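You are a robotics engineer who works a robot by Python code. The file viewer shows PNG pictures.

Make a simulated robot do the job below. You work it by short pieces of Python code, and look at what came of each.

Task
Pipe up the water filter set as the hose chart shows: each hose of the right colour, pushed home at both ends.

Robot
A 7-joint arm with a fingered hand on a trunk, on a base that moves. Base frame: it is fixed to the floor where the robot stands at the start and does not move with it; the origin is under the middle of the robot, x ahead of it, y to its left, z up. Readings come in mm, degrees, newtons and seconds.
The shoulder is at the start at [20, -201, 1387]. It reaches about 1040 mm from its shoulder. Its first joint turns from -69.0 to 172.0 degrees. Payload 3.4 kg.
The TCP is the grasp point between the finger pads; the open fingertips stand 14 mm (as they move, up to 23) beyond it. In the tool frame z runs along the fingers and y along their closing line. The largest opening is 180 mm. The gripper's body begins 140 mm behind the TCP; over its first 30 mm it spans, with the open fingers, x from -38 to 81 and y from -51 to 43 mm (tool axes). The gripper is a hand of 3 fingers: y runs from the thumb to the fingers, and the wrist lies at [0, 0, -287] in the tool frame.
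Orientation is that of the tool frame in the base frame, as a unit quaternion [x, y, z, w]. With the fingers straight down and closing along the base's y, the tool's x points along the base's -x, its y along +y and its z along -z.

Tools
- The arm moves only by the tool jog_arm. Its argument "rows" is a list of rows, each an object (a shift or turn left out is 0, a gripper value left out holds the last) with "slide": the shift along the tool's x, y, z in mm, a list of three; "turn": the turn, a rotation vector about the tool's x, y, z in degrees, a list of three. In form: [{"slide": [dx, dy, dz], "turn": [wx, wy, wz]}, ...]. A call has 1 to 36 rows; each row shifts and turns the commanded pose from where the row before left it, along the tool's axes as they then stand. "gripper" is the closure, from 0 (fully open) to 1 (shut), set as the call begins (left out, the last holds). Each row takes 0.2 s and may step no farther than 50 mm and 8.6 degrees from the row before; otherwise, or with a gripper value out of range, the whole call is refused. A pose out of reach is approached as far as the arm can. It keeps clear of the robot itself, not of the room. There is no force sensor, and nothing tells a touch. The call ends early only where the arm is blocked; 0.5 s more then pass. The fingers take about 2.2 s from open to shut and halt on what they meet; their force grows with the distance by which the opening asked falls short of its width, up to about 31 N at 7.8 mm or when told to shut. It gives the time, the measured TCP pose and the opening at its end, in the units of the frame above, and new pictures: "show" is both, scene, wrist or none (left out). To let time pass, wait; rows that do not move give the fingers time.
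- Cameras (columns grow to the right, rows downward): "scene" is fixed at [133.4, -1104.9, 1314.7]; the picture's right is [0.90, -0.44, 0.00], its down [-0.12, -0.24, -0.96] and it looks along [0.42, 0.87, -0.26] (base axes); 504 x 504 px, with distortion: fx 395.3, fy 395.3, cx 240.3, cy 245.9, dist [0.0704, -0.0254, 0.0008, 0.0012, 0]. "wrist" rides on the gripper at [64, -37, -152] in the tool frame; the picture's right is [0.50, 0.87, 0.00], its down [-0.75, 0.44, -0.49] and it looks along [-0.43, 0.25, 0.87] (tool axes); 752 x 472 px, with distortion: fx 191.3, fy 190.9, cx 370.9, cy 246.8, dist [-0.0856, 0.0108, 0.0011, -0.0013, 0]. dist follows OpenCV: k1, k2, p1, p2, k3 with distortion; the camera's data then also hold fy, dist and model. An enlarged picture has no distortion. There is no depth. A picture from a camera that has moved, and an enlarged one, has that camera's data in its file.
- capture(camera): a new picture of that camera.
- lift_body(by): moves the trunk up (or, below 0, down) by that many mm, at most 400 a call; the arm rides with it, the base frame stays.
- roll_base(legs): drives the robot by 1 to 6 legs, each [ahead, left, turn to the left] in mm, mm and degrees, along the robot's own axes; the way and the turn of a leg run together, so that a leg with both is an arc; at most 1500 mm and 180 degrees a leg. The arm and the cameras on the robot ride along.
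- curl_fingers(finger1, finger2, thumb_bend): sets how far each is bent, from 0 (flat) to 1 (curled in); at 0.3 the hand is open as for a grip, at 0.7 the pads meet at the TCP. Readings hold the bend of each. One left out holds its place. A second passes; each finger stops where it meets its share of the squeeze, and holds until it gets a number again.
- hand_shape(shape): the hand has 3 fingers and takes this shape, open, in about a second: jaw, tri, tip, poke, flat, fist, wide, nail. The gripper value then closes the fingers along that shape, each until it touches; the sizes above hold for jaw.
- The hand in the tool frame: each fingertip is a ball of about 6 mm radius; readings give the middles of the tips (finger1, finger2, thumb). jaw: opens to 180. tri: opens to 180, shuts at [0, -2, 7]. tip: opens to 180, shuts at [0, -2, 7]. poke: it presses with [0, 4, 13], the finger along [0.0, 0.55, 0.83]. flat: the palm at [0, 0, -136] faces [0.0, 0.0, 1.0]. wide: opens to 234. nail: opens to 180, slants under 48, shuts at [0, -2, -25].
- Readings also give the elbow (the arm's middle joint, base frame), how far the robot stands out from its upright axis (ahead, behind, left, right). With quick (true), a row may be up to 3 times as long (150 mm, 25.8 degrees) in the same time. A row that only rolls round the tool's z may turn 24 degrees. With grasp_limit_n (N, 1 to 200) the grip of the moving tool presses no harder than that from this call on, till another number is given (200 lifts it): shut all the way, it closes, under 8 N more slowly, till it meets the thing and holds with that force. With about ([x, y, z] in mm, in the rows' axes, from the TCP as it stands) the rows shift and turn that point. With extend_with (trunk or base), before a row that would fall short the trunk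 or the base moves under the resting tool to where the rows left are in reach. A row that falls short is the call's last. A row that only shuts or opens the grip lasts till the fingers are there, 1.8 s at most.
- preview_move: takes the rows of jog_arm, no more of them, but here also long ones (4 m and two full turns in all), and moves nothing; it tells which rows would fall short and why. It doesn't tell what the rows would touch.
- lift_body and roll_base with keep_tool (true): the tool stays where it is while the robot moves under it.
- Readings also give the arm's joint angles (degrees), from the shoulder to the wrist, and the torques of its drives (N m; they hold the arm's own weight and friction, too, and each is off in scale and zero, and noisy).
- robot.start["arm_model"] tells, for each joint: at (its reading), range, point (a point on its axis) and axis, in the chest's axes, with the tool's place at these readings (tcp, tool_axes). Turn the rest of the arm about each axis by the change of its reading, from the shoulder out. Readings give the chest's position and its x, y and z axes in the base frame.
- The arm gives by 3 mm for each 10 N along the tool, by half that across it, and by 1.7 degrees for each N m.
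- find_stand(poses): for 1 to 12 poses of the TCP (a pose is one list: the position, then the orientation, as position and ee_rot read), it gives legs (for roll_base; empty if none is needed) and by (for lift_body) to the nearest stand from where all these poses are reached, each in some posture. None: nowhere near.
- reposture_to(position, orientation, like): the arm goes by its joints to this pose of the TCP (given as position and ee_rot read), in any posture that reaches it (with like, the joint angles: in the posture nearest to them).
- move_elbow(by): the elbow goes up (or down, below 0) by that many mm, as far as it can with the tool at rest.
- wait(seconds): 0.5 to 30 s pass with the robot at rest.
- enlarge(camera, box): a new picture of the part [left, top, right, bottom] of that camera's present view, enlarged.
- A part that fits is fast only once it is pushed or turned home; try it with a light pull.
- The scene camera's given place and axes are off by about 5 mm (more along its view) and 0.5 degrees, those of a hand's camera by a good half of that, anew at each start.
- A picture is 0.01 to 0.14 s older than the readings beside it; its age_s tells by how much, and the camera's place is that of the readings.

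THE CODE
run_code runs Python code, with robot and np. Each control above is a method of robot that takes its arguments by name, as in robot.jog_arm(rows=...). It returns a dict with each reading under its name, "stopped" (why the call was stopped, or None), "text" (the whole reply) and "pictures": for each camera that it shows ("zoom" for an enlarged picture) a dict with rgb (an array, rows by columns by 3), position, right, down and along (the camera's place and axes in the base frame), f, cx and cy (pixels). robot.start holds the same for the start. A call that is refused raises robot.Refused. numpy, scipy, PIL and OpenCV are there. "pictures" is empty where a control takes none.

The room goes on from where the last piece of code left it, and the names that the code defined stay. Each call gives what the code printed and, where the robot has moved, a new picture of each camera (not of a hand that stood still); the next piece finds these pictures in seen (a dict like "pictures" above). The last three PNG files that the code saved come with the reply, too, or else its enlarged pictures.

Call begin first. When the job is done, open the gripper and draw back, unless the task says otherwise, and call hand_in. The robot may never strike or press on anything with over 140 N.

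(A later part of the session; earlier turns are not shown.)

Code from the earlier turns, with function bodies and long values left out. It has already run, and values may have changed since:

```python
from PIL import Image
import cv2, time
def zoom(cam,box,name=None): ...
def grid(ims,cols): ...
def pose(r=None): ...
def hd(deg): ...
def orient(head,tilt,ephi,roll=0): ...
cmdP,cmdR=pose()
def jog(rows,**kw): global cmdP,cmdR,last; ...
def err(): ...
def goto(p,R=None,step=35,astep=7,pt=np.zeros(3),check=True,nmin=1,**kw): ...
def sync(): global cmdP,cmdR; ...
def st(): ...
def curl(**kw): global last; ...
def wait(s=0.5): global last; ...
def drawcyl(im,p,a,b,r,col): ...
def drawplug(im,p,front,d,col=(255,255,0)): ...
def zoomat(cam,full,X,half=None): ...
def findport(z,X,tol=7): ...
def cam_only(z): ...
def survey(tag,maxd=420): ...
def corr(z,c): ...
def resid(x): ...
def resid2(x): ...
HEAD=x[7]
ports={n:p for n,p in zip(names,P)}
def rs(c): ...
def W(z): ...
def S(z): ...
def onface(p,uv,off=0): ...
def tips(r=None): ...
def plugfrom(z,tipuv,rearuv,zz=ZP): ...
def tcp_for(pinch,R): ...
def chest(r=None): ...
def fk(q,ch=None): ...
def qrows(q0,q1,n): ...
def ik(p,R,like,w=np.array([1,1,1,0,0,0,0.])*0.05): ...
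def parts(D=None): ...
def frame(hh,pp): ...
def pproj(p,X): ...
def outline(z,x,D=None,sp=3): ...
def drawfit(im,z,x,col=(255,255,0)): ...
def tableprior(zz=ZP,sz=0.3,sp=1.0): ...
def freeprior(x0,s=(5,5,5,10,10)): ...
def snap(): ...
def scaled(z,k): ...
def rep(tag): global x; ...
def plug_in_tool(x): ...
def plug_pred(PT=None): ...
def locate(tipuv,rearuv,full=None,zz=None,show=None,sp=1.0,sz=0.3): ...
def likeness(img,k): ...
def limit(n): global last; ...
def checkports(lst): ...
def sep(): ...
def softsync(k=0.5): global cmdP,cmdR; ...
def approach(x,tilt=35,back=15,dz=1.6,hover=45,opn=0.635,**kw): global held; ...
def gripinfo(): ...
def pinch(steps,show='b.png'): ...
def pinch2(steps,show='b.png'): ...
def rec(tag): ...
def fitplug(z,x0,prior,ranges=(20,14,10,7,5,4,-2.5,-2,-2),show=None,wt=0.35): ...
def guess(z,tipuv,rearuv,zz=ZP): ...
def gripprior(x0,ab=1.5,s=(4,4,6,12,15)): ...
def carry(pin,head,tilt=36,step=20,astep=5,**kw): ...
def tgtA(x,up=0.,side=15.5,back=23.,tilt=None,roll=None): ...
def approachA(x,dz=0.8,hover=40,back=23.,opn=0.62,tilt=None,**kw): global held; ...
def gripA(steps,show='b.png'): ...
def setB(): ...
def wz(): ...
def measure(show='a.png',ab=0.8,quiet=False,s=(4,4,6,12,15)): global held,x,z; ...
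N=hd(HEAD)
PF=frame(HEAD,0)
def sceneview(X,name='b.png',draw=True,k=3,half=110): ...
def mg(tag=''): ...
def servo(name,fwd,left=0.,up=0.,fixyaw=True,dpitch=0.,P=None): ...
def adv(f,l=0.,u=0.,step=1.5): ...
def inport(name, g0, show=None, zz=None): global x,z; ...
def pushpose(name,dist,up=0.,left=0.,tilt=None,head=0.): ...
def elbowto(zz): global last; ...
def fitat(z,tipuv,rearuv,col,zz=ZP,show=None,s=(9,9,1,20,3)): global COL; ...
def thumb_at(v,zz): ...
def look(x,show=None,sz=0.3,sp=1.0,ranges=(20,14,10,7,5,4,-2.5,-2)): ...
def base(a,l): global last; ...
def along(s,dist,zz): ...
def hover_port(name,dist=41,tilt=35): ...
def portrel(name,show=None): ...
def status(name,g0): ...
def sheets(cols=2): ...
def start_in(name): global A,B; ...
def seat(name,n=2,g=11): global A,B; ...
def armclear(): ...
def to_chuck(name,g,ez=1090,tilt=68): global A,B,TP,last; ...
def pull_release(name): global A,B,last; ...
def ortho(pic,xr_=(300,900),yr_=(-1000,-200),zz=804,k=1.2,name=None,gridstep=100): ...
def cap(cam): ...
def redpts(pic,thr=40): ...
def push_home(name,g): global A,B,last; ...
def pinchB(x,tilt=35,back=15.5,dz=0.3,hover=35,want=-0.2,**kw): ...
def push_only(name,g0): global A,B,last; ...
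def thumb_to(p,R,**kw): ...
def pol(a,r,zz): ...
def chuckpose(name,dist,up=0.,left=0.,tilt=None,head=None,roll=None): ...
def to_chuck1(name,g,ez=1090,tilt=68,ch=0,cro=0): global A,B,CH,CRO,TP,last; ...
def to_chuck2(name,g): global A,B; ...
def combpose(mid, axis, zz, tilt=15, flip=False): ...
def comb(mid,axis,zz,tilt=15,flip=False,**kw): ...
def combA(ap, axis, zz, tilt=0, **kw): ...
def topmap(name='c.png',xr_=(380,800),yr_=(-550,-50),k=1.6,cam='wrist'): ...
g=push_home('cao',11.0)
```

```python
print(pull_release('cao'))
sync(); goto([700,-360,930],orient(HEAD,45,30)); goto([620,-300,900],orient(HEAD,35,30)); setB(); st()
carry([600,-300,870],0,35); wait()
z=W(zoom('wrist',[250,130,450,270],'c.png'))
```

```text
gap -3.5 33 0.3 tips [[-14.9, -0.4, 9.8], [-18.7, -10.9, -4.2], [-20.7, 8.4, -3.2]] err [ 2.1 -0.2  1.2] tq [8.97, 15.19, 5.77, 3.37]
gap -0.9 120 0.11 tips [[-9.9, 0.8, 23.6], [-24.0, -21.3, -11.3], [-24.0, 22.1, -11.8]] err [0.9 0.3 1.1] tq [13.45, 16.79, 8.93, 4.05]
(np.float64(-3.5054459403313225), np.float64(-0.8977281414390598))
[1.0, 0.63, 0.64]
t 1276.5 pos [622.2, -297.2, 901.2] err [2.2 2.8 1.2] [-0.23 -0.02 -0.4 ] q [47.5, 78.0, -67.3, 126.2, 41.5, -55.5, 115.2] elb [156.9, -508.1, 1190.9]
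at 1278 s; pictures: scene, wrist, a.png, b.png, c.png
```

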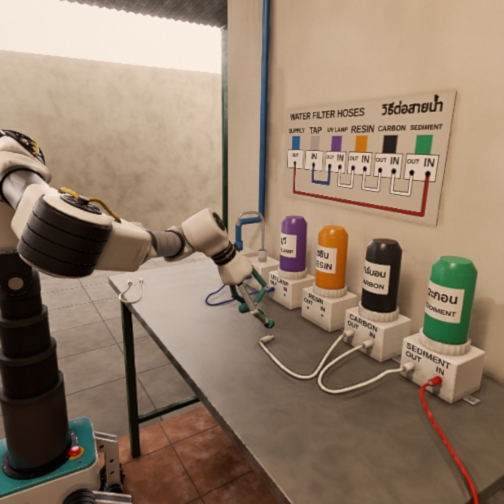

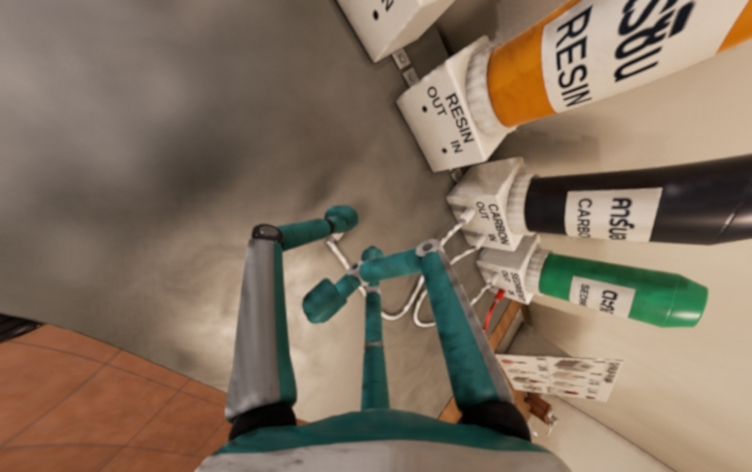

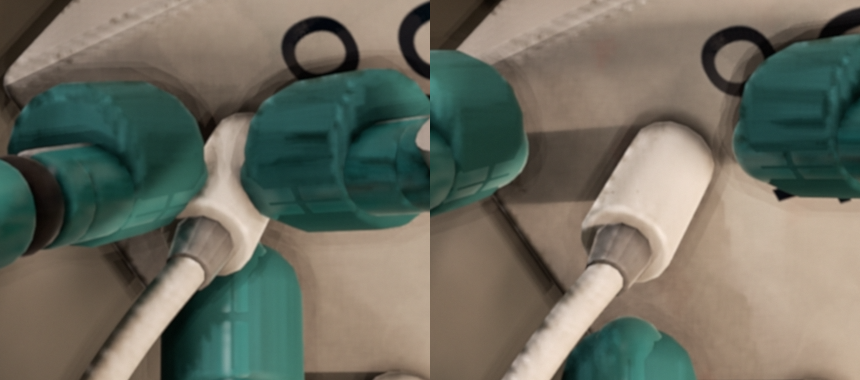

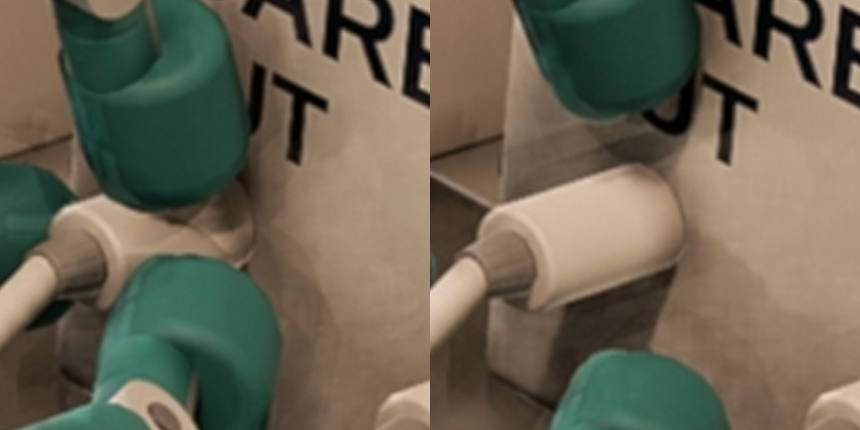

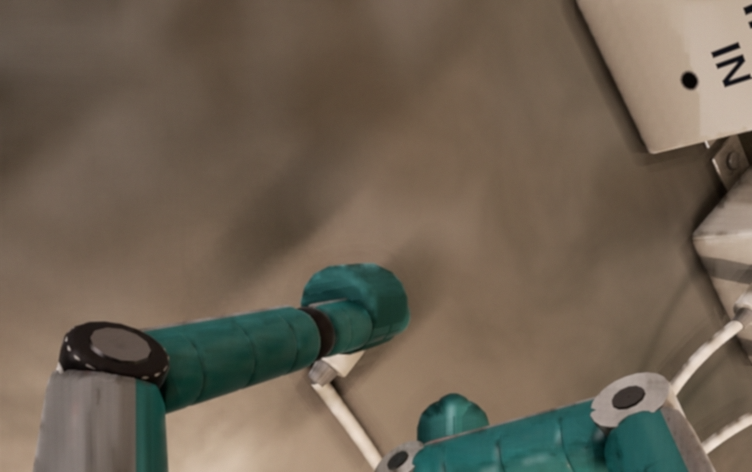

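```python
carry([565,-305,860],0,35); wait()
z=W(zoom('wrist',[290,150,450,250],'c.png')); topmap('b.png',xr_=(520,820),yr_=(-520,-200),k=2.4)
```

```text
at 1279 s; pictures: scene, wrist, c.png, b.png
```

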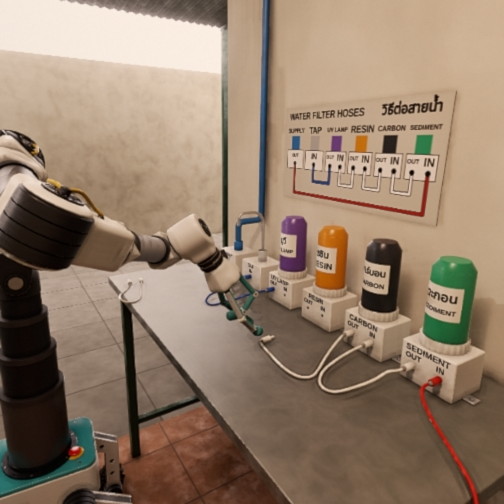

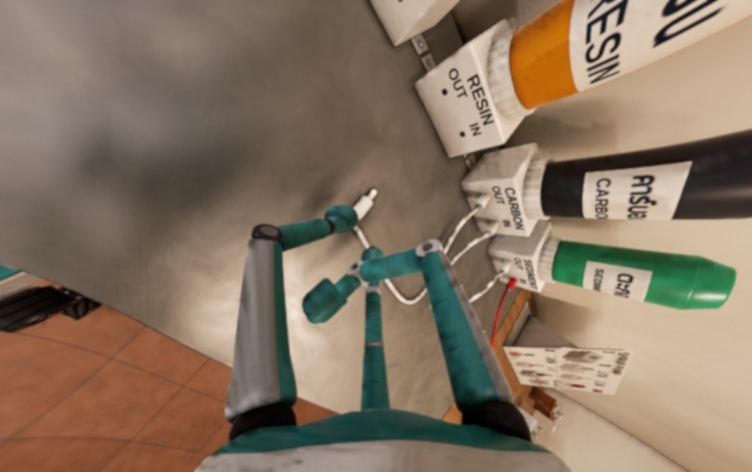

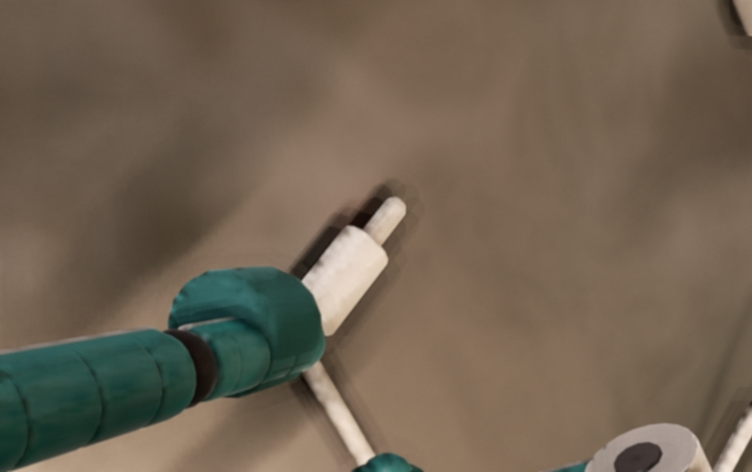

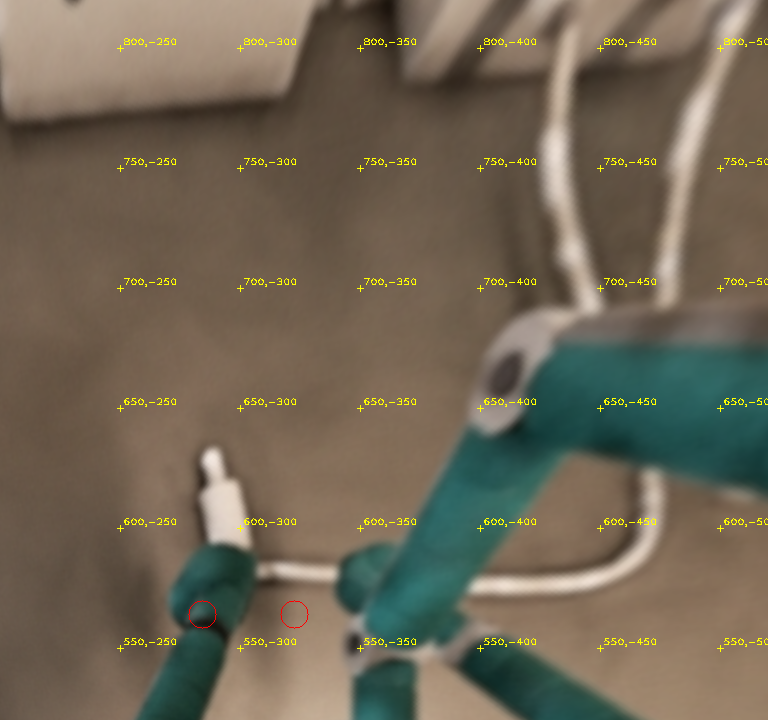

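```python
x=fitat(z,(401,200),(310,320),'white',show='b.png'); x[2]=808; x[4]=0.5
pinchB(x,back=15,hover=25)
carry(ports['rei']-125*N+[0,10,-25],HEAD+10,35,step=8,astep=4,check=False); mg()
carry(ports['rei']-80*N+[0,8,-22],HEAD+8,35,step=8,astep=4,check=False); mg()
carry(ports['rei']-50*N+[0,0,-14],HEAD,35,step=8,astep=4,check=False)
carry(ports['rei']-44*N+[0,0,-2],HEAD,35,step=7,astep=4,check=False); wait(); mg('hover')
servo('rei',-6); mg(); P,tip=portrel('rei')
```

```text
white [ 614.32 -290.83  808.01   12.23   -0.82] {'n': 101, 'of': 111, 'med': 0.12}
look [ 614.19 -290.63  808.15   12.3     0.05] {'n': 174, 'of': 174, 'med': 0.34}
look [ 613.85 -290.87  808.24   12.54   -0.06] {'n': 185, 'of': 185, 'med': 0.16}
look [ 614.67 -290.69  808.28   14.17   -0.25] {'n': 163, 'of': 182, 'med': 0.24}
tips in plug frame [[-17.9, -13.8, 0.7], [-16.2, 16.6, 0.3]]
t 1286.9 pos [600.4, -292.6, 819.6] err [-1.01  1.05  0.62] [-0.04  0.03  0.18] q [38.2, 77.9, -70.7, 121.0, 32.6, -41.2, 112.2] elb [143.9, -513.4, 1176.0]
  tips [[-16.0, -12.9, -0.8], [-16.3, 14.6, 0.2]] z [807.5 808.5] errz -0.3
lifted t 1294.4 plug [ 618.08 -287.9   814.     19.48   -1.45] {'n': 123, 'of': 185, 'med': 0.19} tool [ 8.24  2.28 19.03] tilt 36.6 az 21.6
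  back 17.4 above 0.0 side -1.0 sep 23.4
 t 1296.6 plug [ 674.08 -285.53  814.44   22.53   -1.44] {'n': 124, 'of': 186, 'med': 0.25} tool [ 9.11  1.84 19.21] tilt 36.2 az 21.4
  back 18.0 above -0.1 side -1.6 sep 23.4
 t 1298.3 plug [ 717.81 -283.63  819.1    20.26   -1.43] {'n': 124, 'of': 187, 'med': 0.16} tool [ 7.35  1.14 18.26] tilt 36.4 az 21.7
  back 15.9 above 0.2 side -1.7 sep 23.4
hover t 1301.1 plug [ 756.44 -292.67  838.93   12.68    0.21] {'n': 130, 'of': 188, 'med': 0.24} tool [ 9.08  1.89 18.56] tilt 34.7 az 21.2
  back 17.7 above -0.2 side -1.6 sep 23.4
port seen [ 0.95 -0.3   0.  ] tip rel (fwd,left,up) [-8.42  4.02 -1.54] yaw 7.3 pitch 0.2
 t 1302.8 plug [ 758.35 -294.77  838.94    5.63    0.87] {'n': 128, 'of': 187, 'med': 0.49} tool [ 8.72  3.73 17.89] tilt 34.1 az 21.1
  back 17.5 above -0.7 side 0.3 sep 23.4
port seen [-0.19 -0.13  0.  ] tip rel (fwd,left,up) [-5.45 -0.4  -1.35] yaw 0.3 pitch 0.9
at 1303 s; pictures: scene, wrist, b.png, a.png
```

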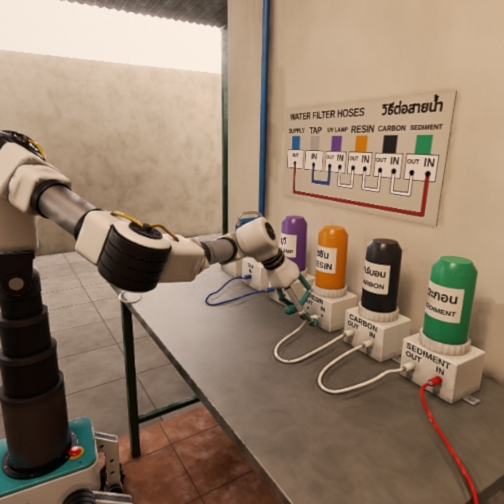

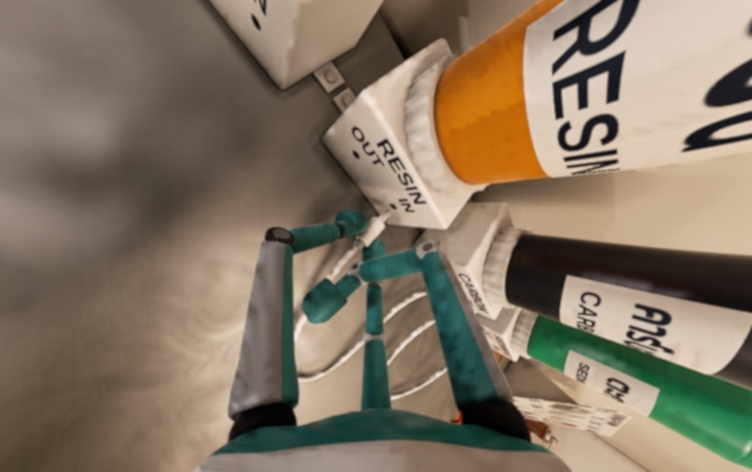

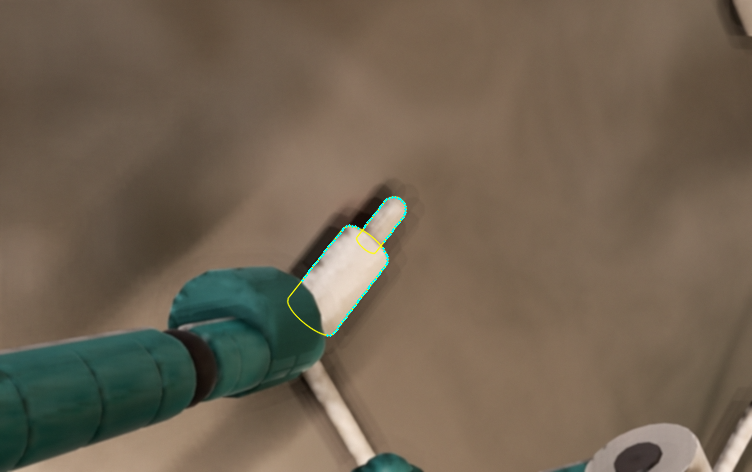

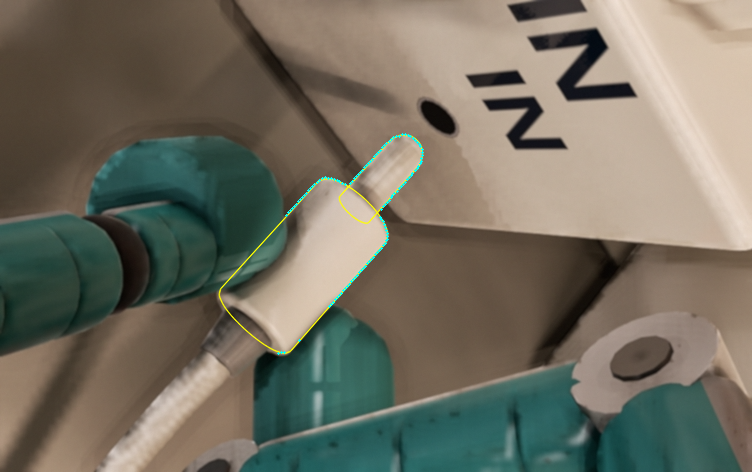

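```python
g=start_in('rei')
```

```text
port seen [-0.19 -0.13  0.  ] tip rel (fwd,left,up) [-5.45 -0.4  -1.35] yaw 0.3 pitch 0.9
gap 16.2 84 0.37 tips [[-35.9, -12.1, 1.2], [-34.6, 11.3, 0.8]] err [-0.5 -0.3 -0.5] tq [19.17, 9.08, 10.73, 2.59]
gap 13.3 70 0.65 tips [[-32.2, -12.7, 2.5], [-30.9, 10.7, 2.1]] err [ 0.2 -0.9  0.7] tq [18.51, 8.86, 10.59, 2.88]
gap 11.8 79 0.56 tips [[-30.2, -10.6, 2.0], [-28.9, 12.8, 1.6]] err [-0.3  1.2  0.1] tq [19.26, 8.09, 10.7, 2.79]
gap 9.7 71 0.62 tips [[-29.3, -11.3, -0.1], [-26.7, 12.9, 2.0]] err [-0.5  0.7  0.1] tq [20.21, 8.7, 11.19, 2.56]
at 1308 s; pictures: scene, wrist, a.png, b.png
```

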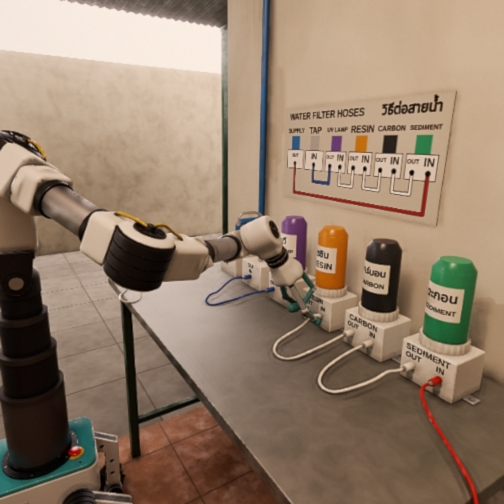

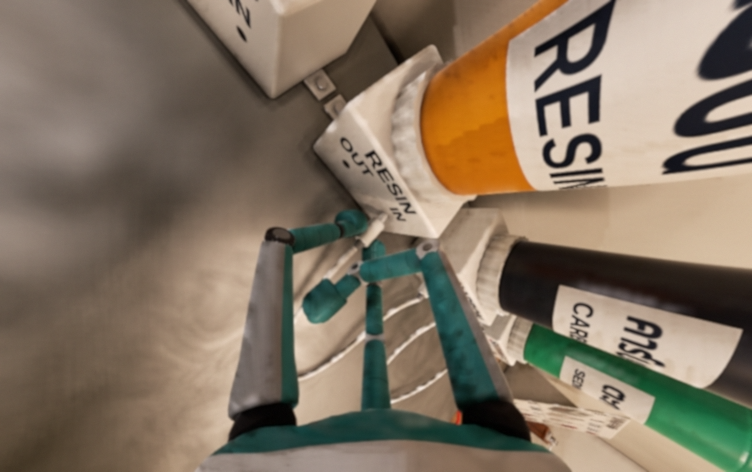

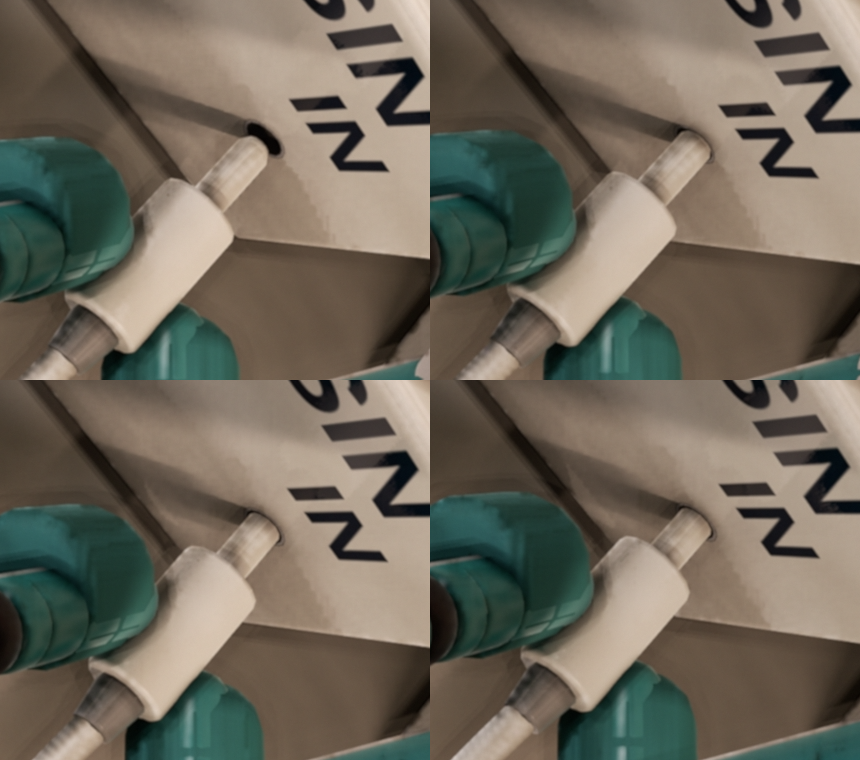

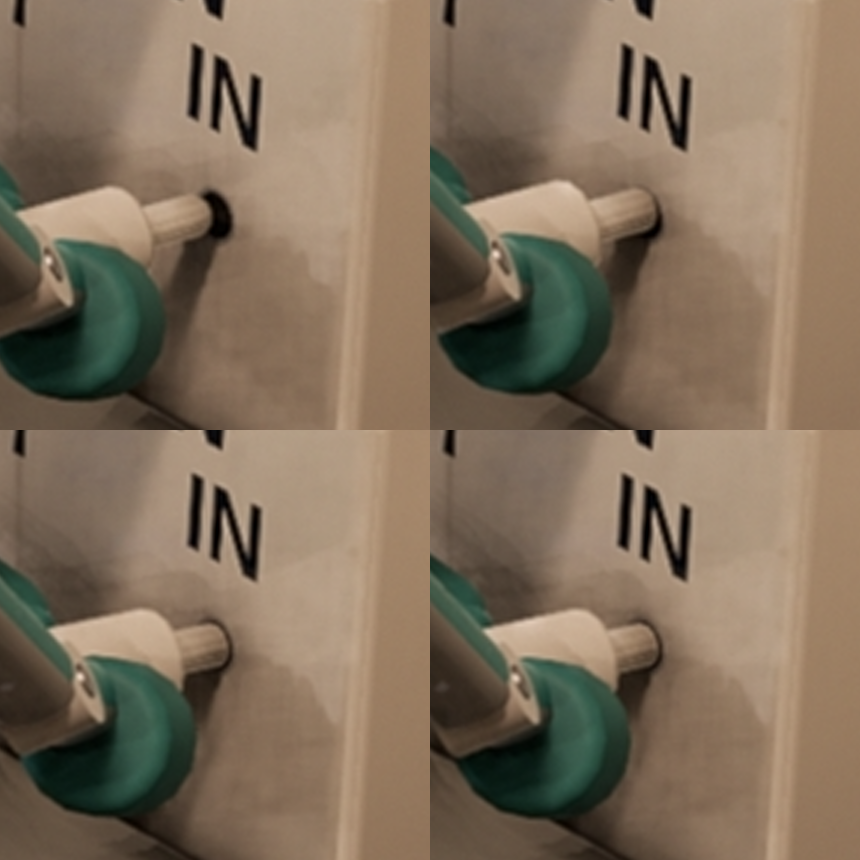

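```python
adv(0,-0.7,-0.7)
g=seat('rei',n=2)
if g<12: 
    g=to_chuck1('rei',10.3); g=to_chuck2('rei',10.7)
```

```text
gap 8.4 67 0.42 tips [[-27.4, -12.0, -1.1], [-24.5, 11.4, 0.9]] err [-0.8  0.  -0.3] tq [21.03, 8.19, 11.83, 2.32]
gap 6.5 79 0.35 tips [[-26.3, -12.2, -0.9], [-22.5, 11.6, 1.6]] err [-1.3  0.2  0.4] tq [21.02, 7.73, 11.6, 2.32]
gap 7.4 126 0.12 tips [[-29.0, -16.6, 0.5], [-23.2, 17.2, -1.8]] err [-0.5 -0.3 -0.1] tq [19.27, 8.26, 10.39, 2.78]
gap 7.4 122 0.12 tips [[-29.0, -16.5, 0.5], [-23.2, 17.3, -1.8]] err [-0.5 -0.2 -0.1] tq [19.17, 7.98, 10.44, 2.79]
arm pts z [1080. 1025. 1004.  983.] x [154. 254. 469. 520.] q [21.0, 63.5, -49.7, 101.3, -22.4, -25.8, 150.3]
gap 5.4 105 0.23 tips [[-20.3, 0.3, 43.8], [-34.2, -22.0, 8.8], [-35.1, 22.3, 9.8]] err [0.2 0.1 0.4] tq [13.29, 15.18, 9.08, 4.64]
arm pts z [1031.  974.  953.  932.] x [151. 252. 478. 529.] q [15.9, 55.3, -43.4, 93.0, -27.8, -21.0, 148.4]
gap 9.4 122 0.55 tips [[-19.3, 0.9, 21.9], [-33.1, -21.4, -13.1], [-34.0, 22.9, -12.1]] err [ 0.2  0.4 -0.1] tq [13.49, 13.98, 8.59, 4.88]
plug at grip [-27.9   1.6  -1.2] centre [-29.    0.4  -1.1]
at 1329 s; pictures: scene, wrist, a.png, b.png
```

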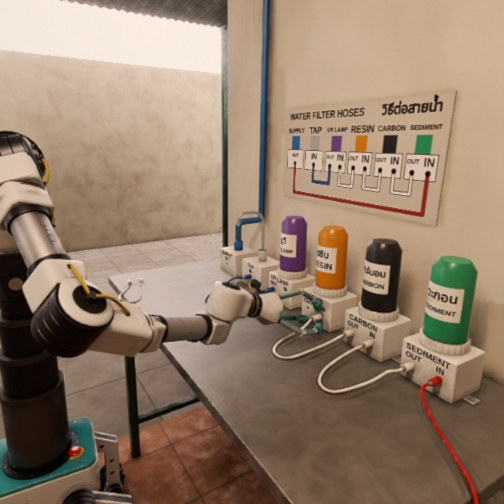

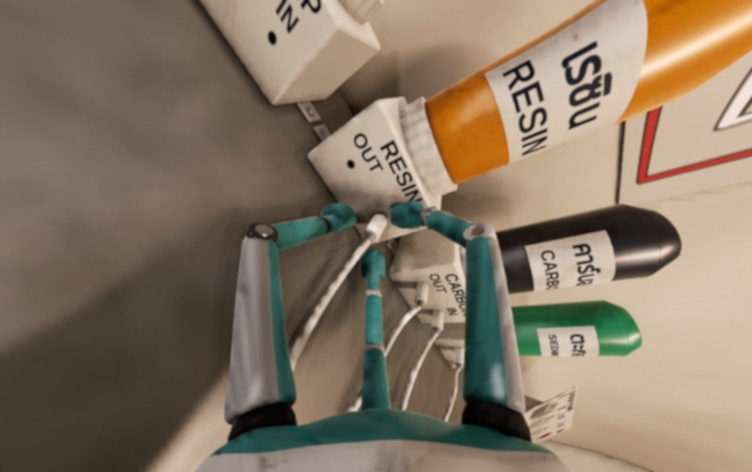

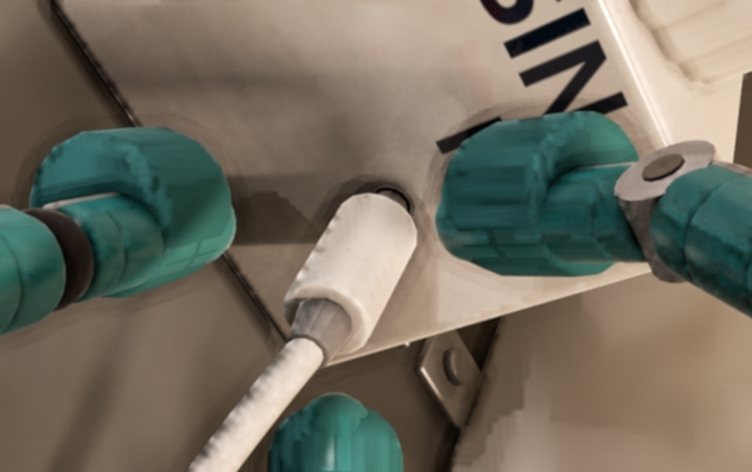

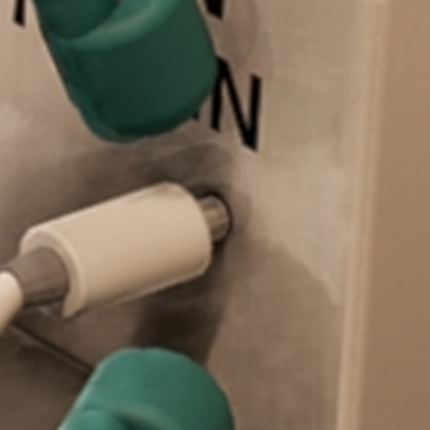

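```python
goto(cmdP+PF@np.array([2.8,0.3,0]),check=False)
g=push_home('rei',7.6); armclear()
```

```text
gap 7.9 40 0.17 tips [[-22.9, 1.2, 9.0], [-28.4, -9.3, -6.8], [-29.3, 11.0, -5.7]] err [ 0.6  1.2 -0.4] tq [10.16, 13.87, 7.02, 3.95]
radial 11.3
  pushed 4.0 moved 1.8 err -0.2 [11.29, 13.56, 7.51, 3.16]
  pushed 8.0 moved 1.2 err -4.8 [13.19, 12.59, 7.85, 2.9]
  pushed 10.5 moved 2.0 err -6.5 [13.88, 12.24, 8.26, 2.83]
  pushed 13.0 moved 5.8 err -5.2 [14.07, 11.61, 7.64, 3.49]
  pushed 15.5 moved 8.3 err -5.2 [14.28, 11.28, 7.55, 2.84]
  pushed 18.0 moved 8.6 err -7.4 [16.11, 11.89, 8.37, 2.89]
gap -0.4 33 0.21 tips [[-14.6, 1.2, 9.8], [-19.5, -11.5, -4.4], [-18.5, 8.7, -3.6]] err [-7.4 -0.7  1.2] tq [16.11, 11.89, 8.37, 2.89]
arm pts z [1027.  971.  953.  932.] x [163. 265. 493. 544.] q [18.7, 53.7, -44.7, 90.4, -26.3, -20.2, 146.4]
at 1342 s; pictures: scene, wrist, a.png, b.png
```

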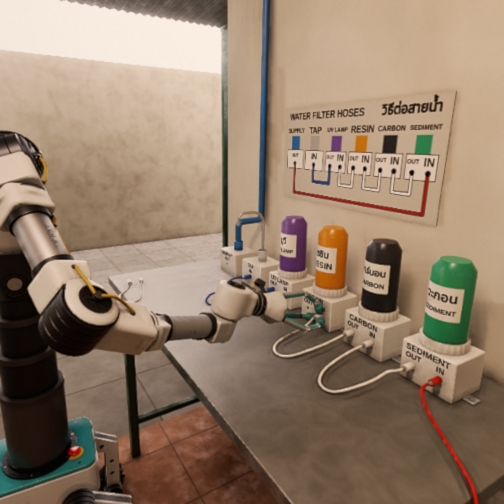

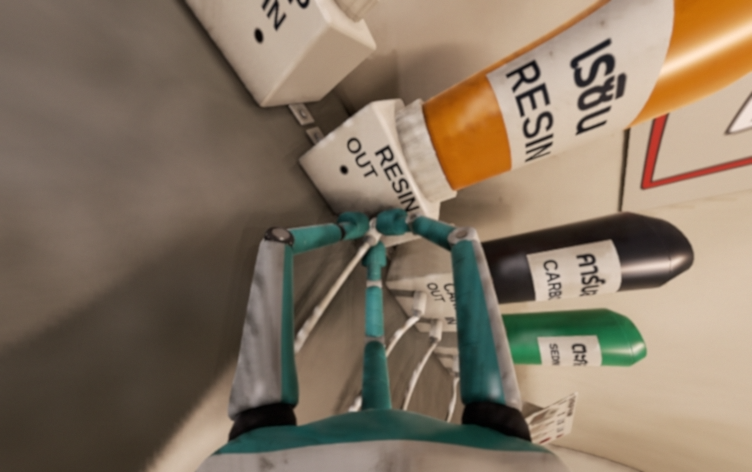

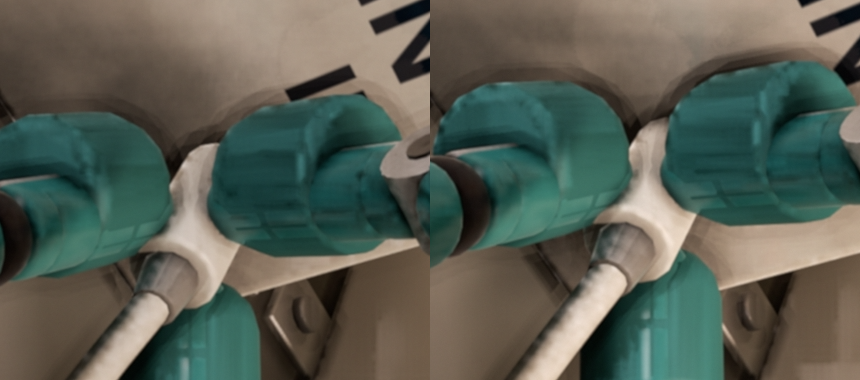

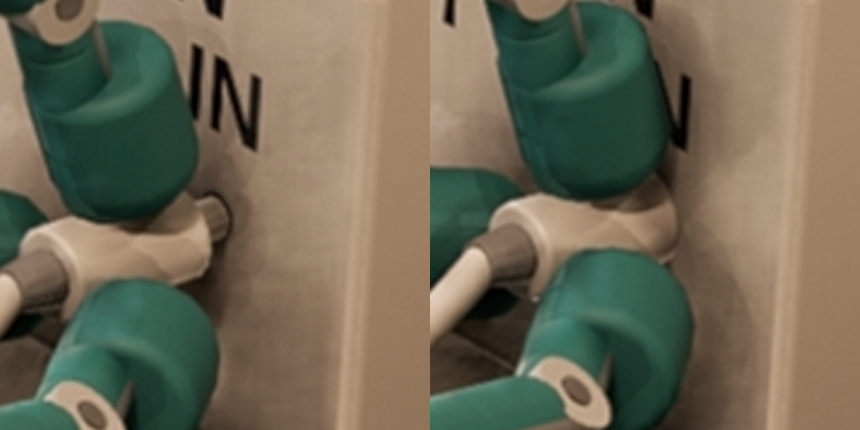

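```python
print(pull_release('rei'))
sync(); goto([690,-260,930],orient(HEAD,45,30)); goto([580,-100,940],orient(HEAD,25,30)); setB(); st()
base(-110,200)
curl(finger2=0.45,thumb_bend=0.45); wait()
comb((365,185),72,870,20); wait(); st()
topmap('c.png',xr_=(250,600),yr_=(0,420),k=2)
```

```text
gap -1.3 34 0.07 tips [[-14.2, -1.0, 8.8], [-20.9, -11.3, -5.8], [-19.6, 9.2, -4.8]] err [ 1.6 -0.2  0. ] tq [8.55, 14.27, 6.09, 3.0]
gap -0.9 122 0.14 tips [[-10.6, 1.1, 21.8], [-25.2, -20.0, -13.9], [-26.1, 24.6, -13.1]] err [-0.3  0.5 -0.9] tq [13.43, 13.68, 8.68, 4.77]
(np.float64(-1.3135453052163062), np.float64(-0.918080366696947))
[1.0, 0.63, 0.63]
t 1362.6 pos [579.8, -101.6, 940.0] err [-0.2 -1.6  0. ] [-0.03  0.06  0.15] q [57.9, 52.1, -67.6, 135.2, 48.0, -92.3, 129.2] elb [289.6, -427.8, 1120.5]
[-72.6, 263.0, 0.2] None
t 1365.1 pos [469.7, 102.1, 941.7] err [0. 0. 0.] [0. 0. 0.] q [57.8, 52.2, -67.6, 135.2, 48.0, -92.3, 129.2] elb [183.7, -225.3, 1121.2]
t 1370.0 pos [391.5, 173.8, 887.4] err [ 0.7  -2.42  0.19] [-0.01 -0.14 -0.07] q [52.1, 35.3, -74.4, 136.7, 40.5, -112.1, 164.0] elb [221.9, -138.0, 1050.6]
at 1370 s; pictures: scene, wrist, a.png, b.png, c.png
```

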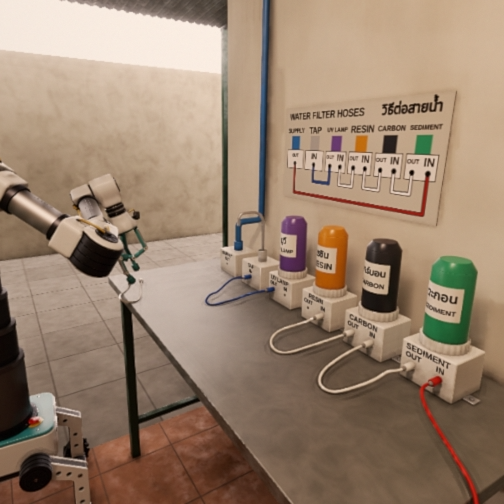

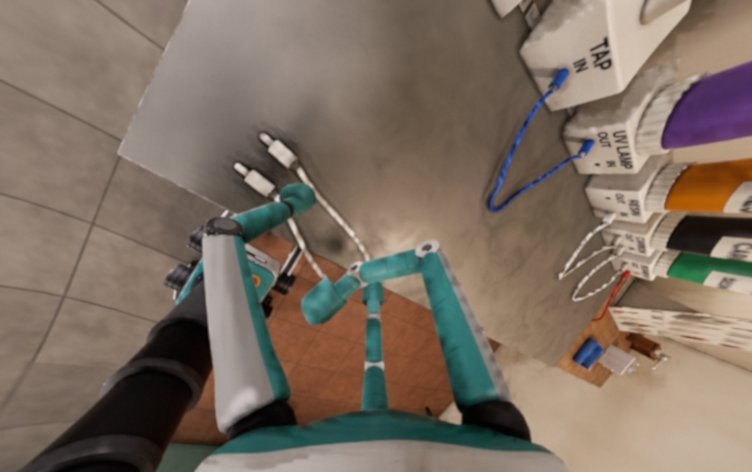

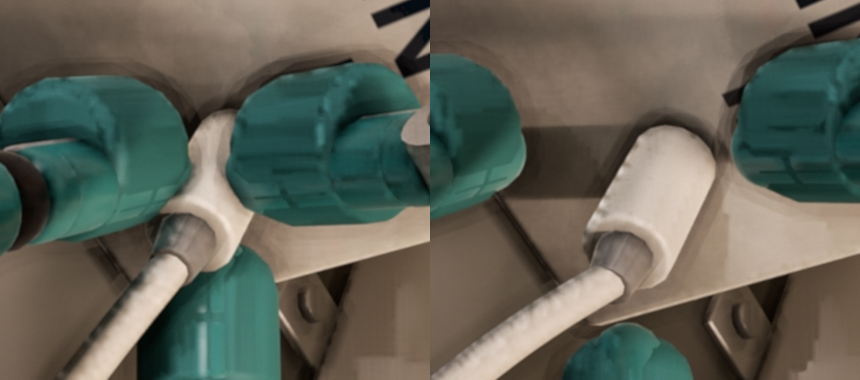

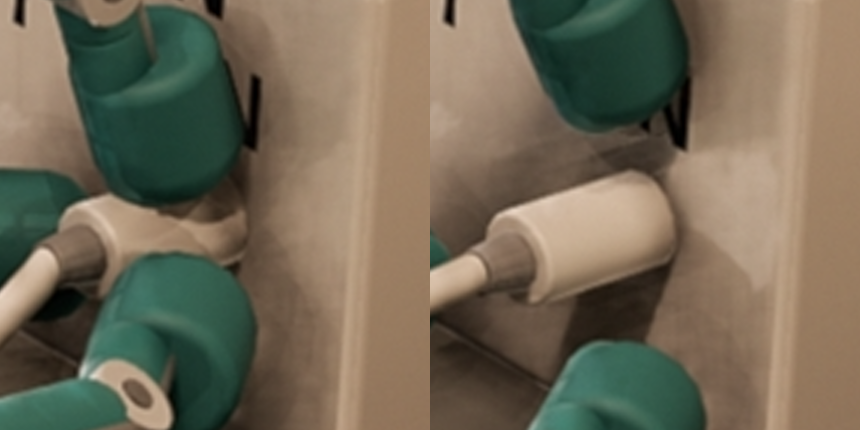

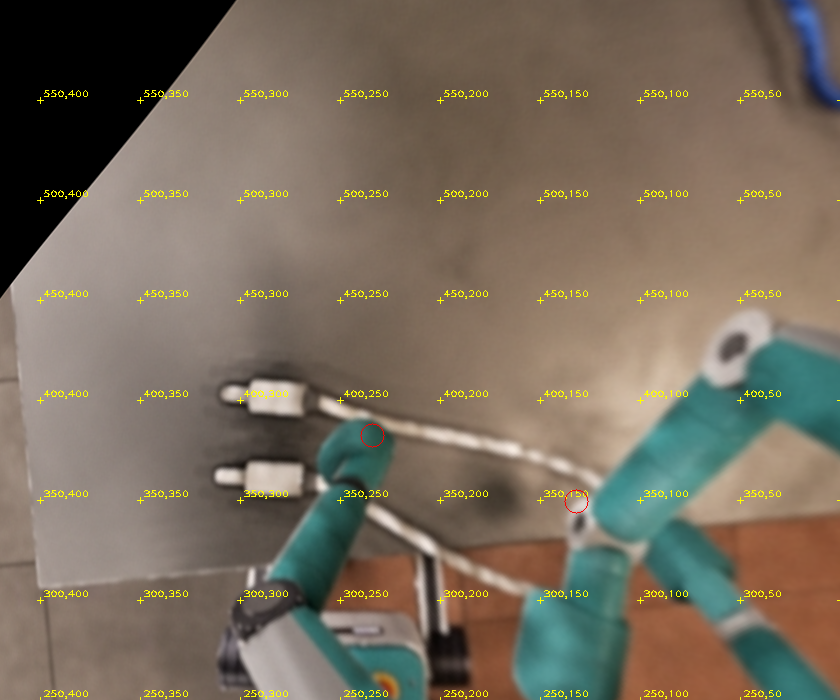

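```python
softsync(); comb((354,187),74,822,20,step=15); wait(); softsync(); comb((354,187),74,808.8,20,step=4,check=False); wait(); print(tips()[1:].round(1).tolist(),err()[0])
A=[]
for mid,axs in [((385,185),88),((420,178),102),((455,160),112)]:
    comb(mid,axs,808.2,20,step=8,astep=4); print(tips()[1:].round(1).tolist(),err()[0]); A.append(ortho(cap('wrist'),xr_=(270,570),yr_=(20,360),k=1.4,gridstep=100))
Image.fromarray(grid(A+A[-1:],2)).save('a.png'); wait(); st()
```

```text
[[339.9, 133.6, 809.6], [368.6, 237.8, 809.5]] [-0.09 -0.82  0.69]
[[377.4, 131.7, 807.6], [387.7, 237.9, 808.4]] [ 0.93 -1.01  0.35]
[[438.2, 126.2, 807.6], [412.4, 228.0, 807.0]] [ 0.8  -0.19 -1.51]
[[475.1, 110.0, 808.5], [433.4, 209.2, 808.2]] [ 0.09 -0.26  0.16]
t 1381.2 pos [478.5, 170.4, 825.8] err [ 0.09 -0.66  0.26] [-0.27  0.17  0.04] q [57.5, 43.9, -80.3, 121.9, 45.5, -79.0, 114.7] elb [207.8, -182.7, 1090.8]
at 1381 s; pictures: scene, wrist, a.png
```

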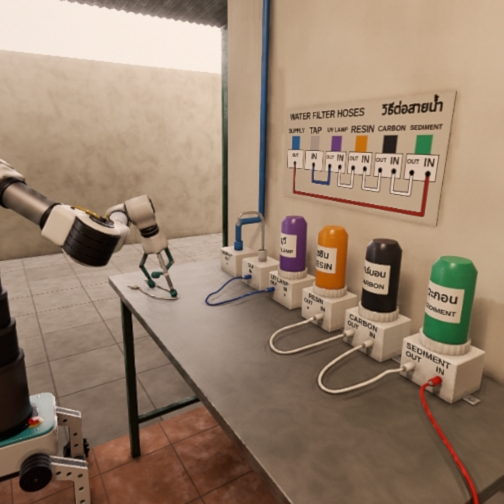

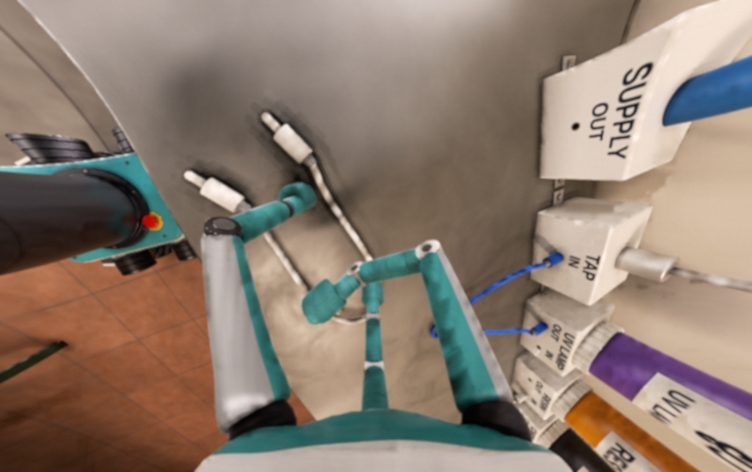

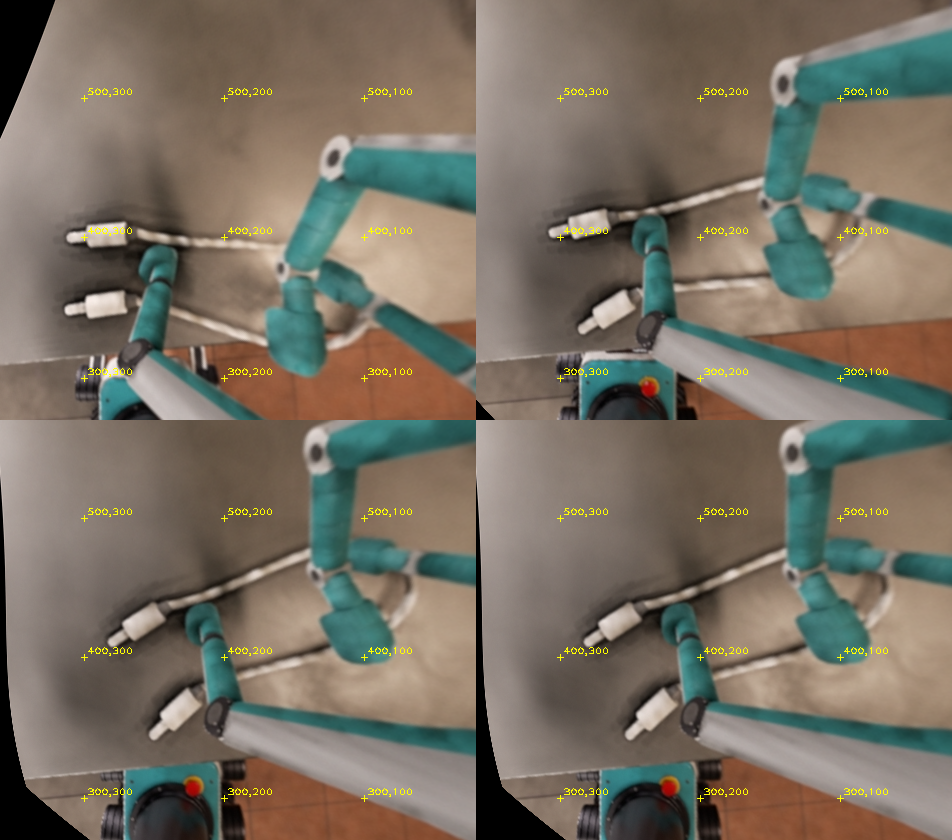

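```python
for mid,axs in [((460,100),100),((462,0),92),((470,-100),95),((505,-175),105)]:
    comb(mid,axs,808.2,18,step=12,astep=4); print(tips()[1:].round(1).tolist(),err()[0])
wait(); goto(cmdP+[-2,4,70],step=15); st()
base(100,-200)
curl(finger2=0.40,thumb_bend=0.40); wait(); hs=sep()/2
sync(); comb((520,-170),150,880,5,astep=8); comb((520,-170),220,880,0,astep=8); combA((520,-215),108,860,-12,astep=8); wait(); st(); 
topmap('c.png',xr_=(370,790),yr_=(-400,100))
```

```text
[[467.6, 40.3, 809.1], [451.0, 152.6, 808.4]] [ 0.43 -1.36  0.12]
[[462.9, -62.6, 807.3], [459.9, 56.3, 807.5]] [ 0.09 -0.31 -0.76]
[[477.9, -150.3, 808.4], [467.0, -45.3, 807.1]] [ 0.31 -1.94 -0.77]
[[520.0, -220.5, 808.4], [489.7, -122.6, 808.4]] [ 0.51  0.26 -0.17]
t 1393.0 pos [528.4, -162.9, 891.4] err [-0.19 -0.14 -3.07] [0.31 0.27 0.05] q [61.2, 72.2, -67.4, 106.6, 74.8, -69.0, 78.2] elb [92.4, -297.6, 1193.8]
[30.4, 58.1, -0.1] None
t 1395.4 pos [628.1, -364.7, 892.3] err [0. 0. 0.] [0. 0. 0.] q [61.2, 72.1, -67.4, 106.5, 74.6, -69.1, 78.2] elb [190.4, -497.5, 1193.5]
t 1404.4 pos [465.6, -162.5, 860.3] err [1.27 1.92 0.36] [ 0.29 -0.12 -0.13] q [64.8, 69.0, -86.6, 140.8, 56.9, -77.0, -63.4] elb [210.4, -483.7, 1183.1]
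at 1404 s; pictures: scene, wrist, c.png
```

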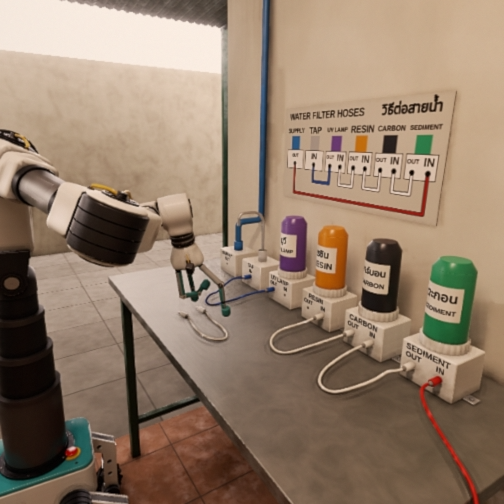

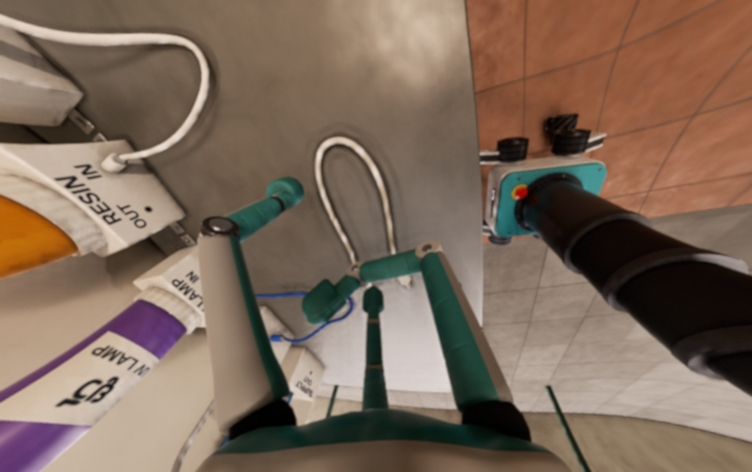

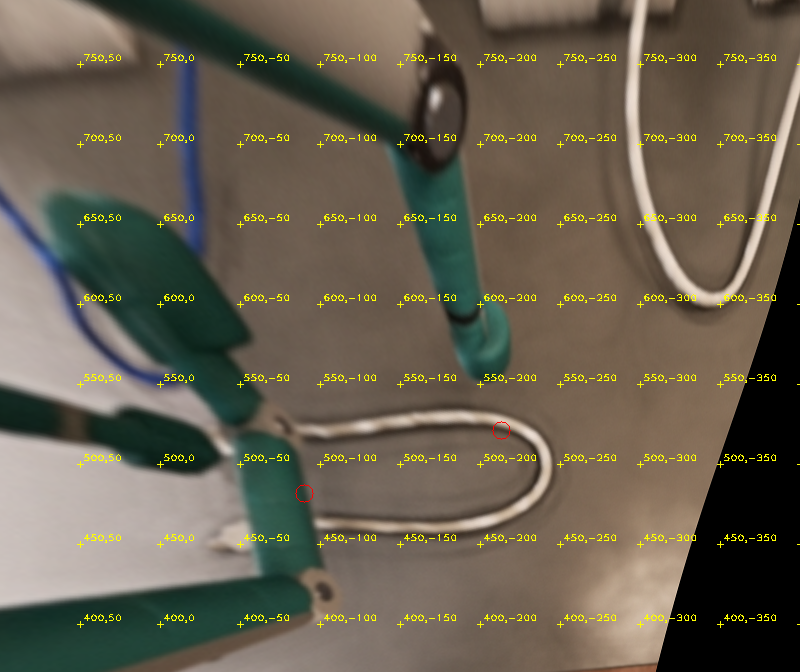

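```python
softsync(); combA((497,-215),92,822,-12,step=15); wait(); softsync(); combA((497,-215),92,808.5,-12,step=4,check=False); wait(); print(tips()[1:].round(1).tolist(),err()[0])
A=[]
for axs,tl,apx in [(75,-10,(510,-218)),(52,-4,(525,-212)),(25,0,(540,-205)),(-3,0,(545,-200))]:
    combA(apx,axs,808.2,tl,step=10,astep=5); print(tips()[1:].round(1).tolist(),err()[0]); A.append(cv2.resize(cap('scene')['rgb'][255:385,150:350],None,fx=2.4,fy=2.4))
Image.fromarray(grid(A,2)).save('a.png'); wait(); st()
topmap('c.png',xr_=(370,790),yr_=(-400,100))
```

```text
[[493.5, -86.9, 809.2], [498.3, -215.6, 809.5]] [ 1.17 -0.76  0.86]
[[543.3, -92.6, 809.0], [509.6, -217.0, 808.9]] [-0.18  1.07  0.76]
[[603.7, -110.8, 808.2], [524.8, -212.7, 808.6]] [-0.48 -0.61  0.27]
[[657.0, -149.0, 808.3], [540.2, -203.4, 807.9]] [ 0.35  1.51 -0.3 ]
[[673.9, -205.8, 809.7], [545.2, -199.2, 809.9]] [0.16 0.85 1.6 ]
t 1415.0 pos [612.2, -166.0, 817.2] err [-0.04  1.05  1.5 ] [ 0.05 -0.08  0.06] q [63.2, 45.2, -74.2, 101.3, 69.6, -89.1, 26.7] elb [322.1, -392.7, 1125.6]
at 1415 s; pictures: scene, wrist, a.png, c.png
```

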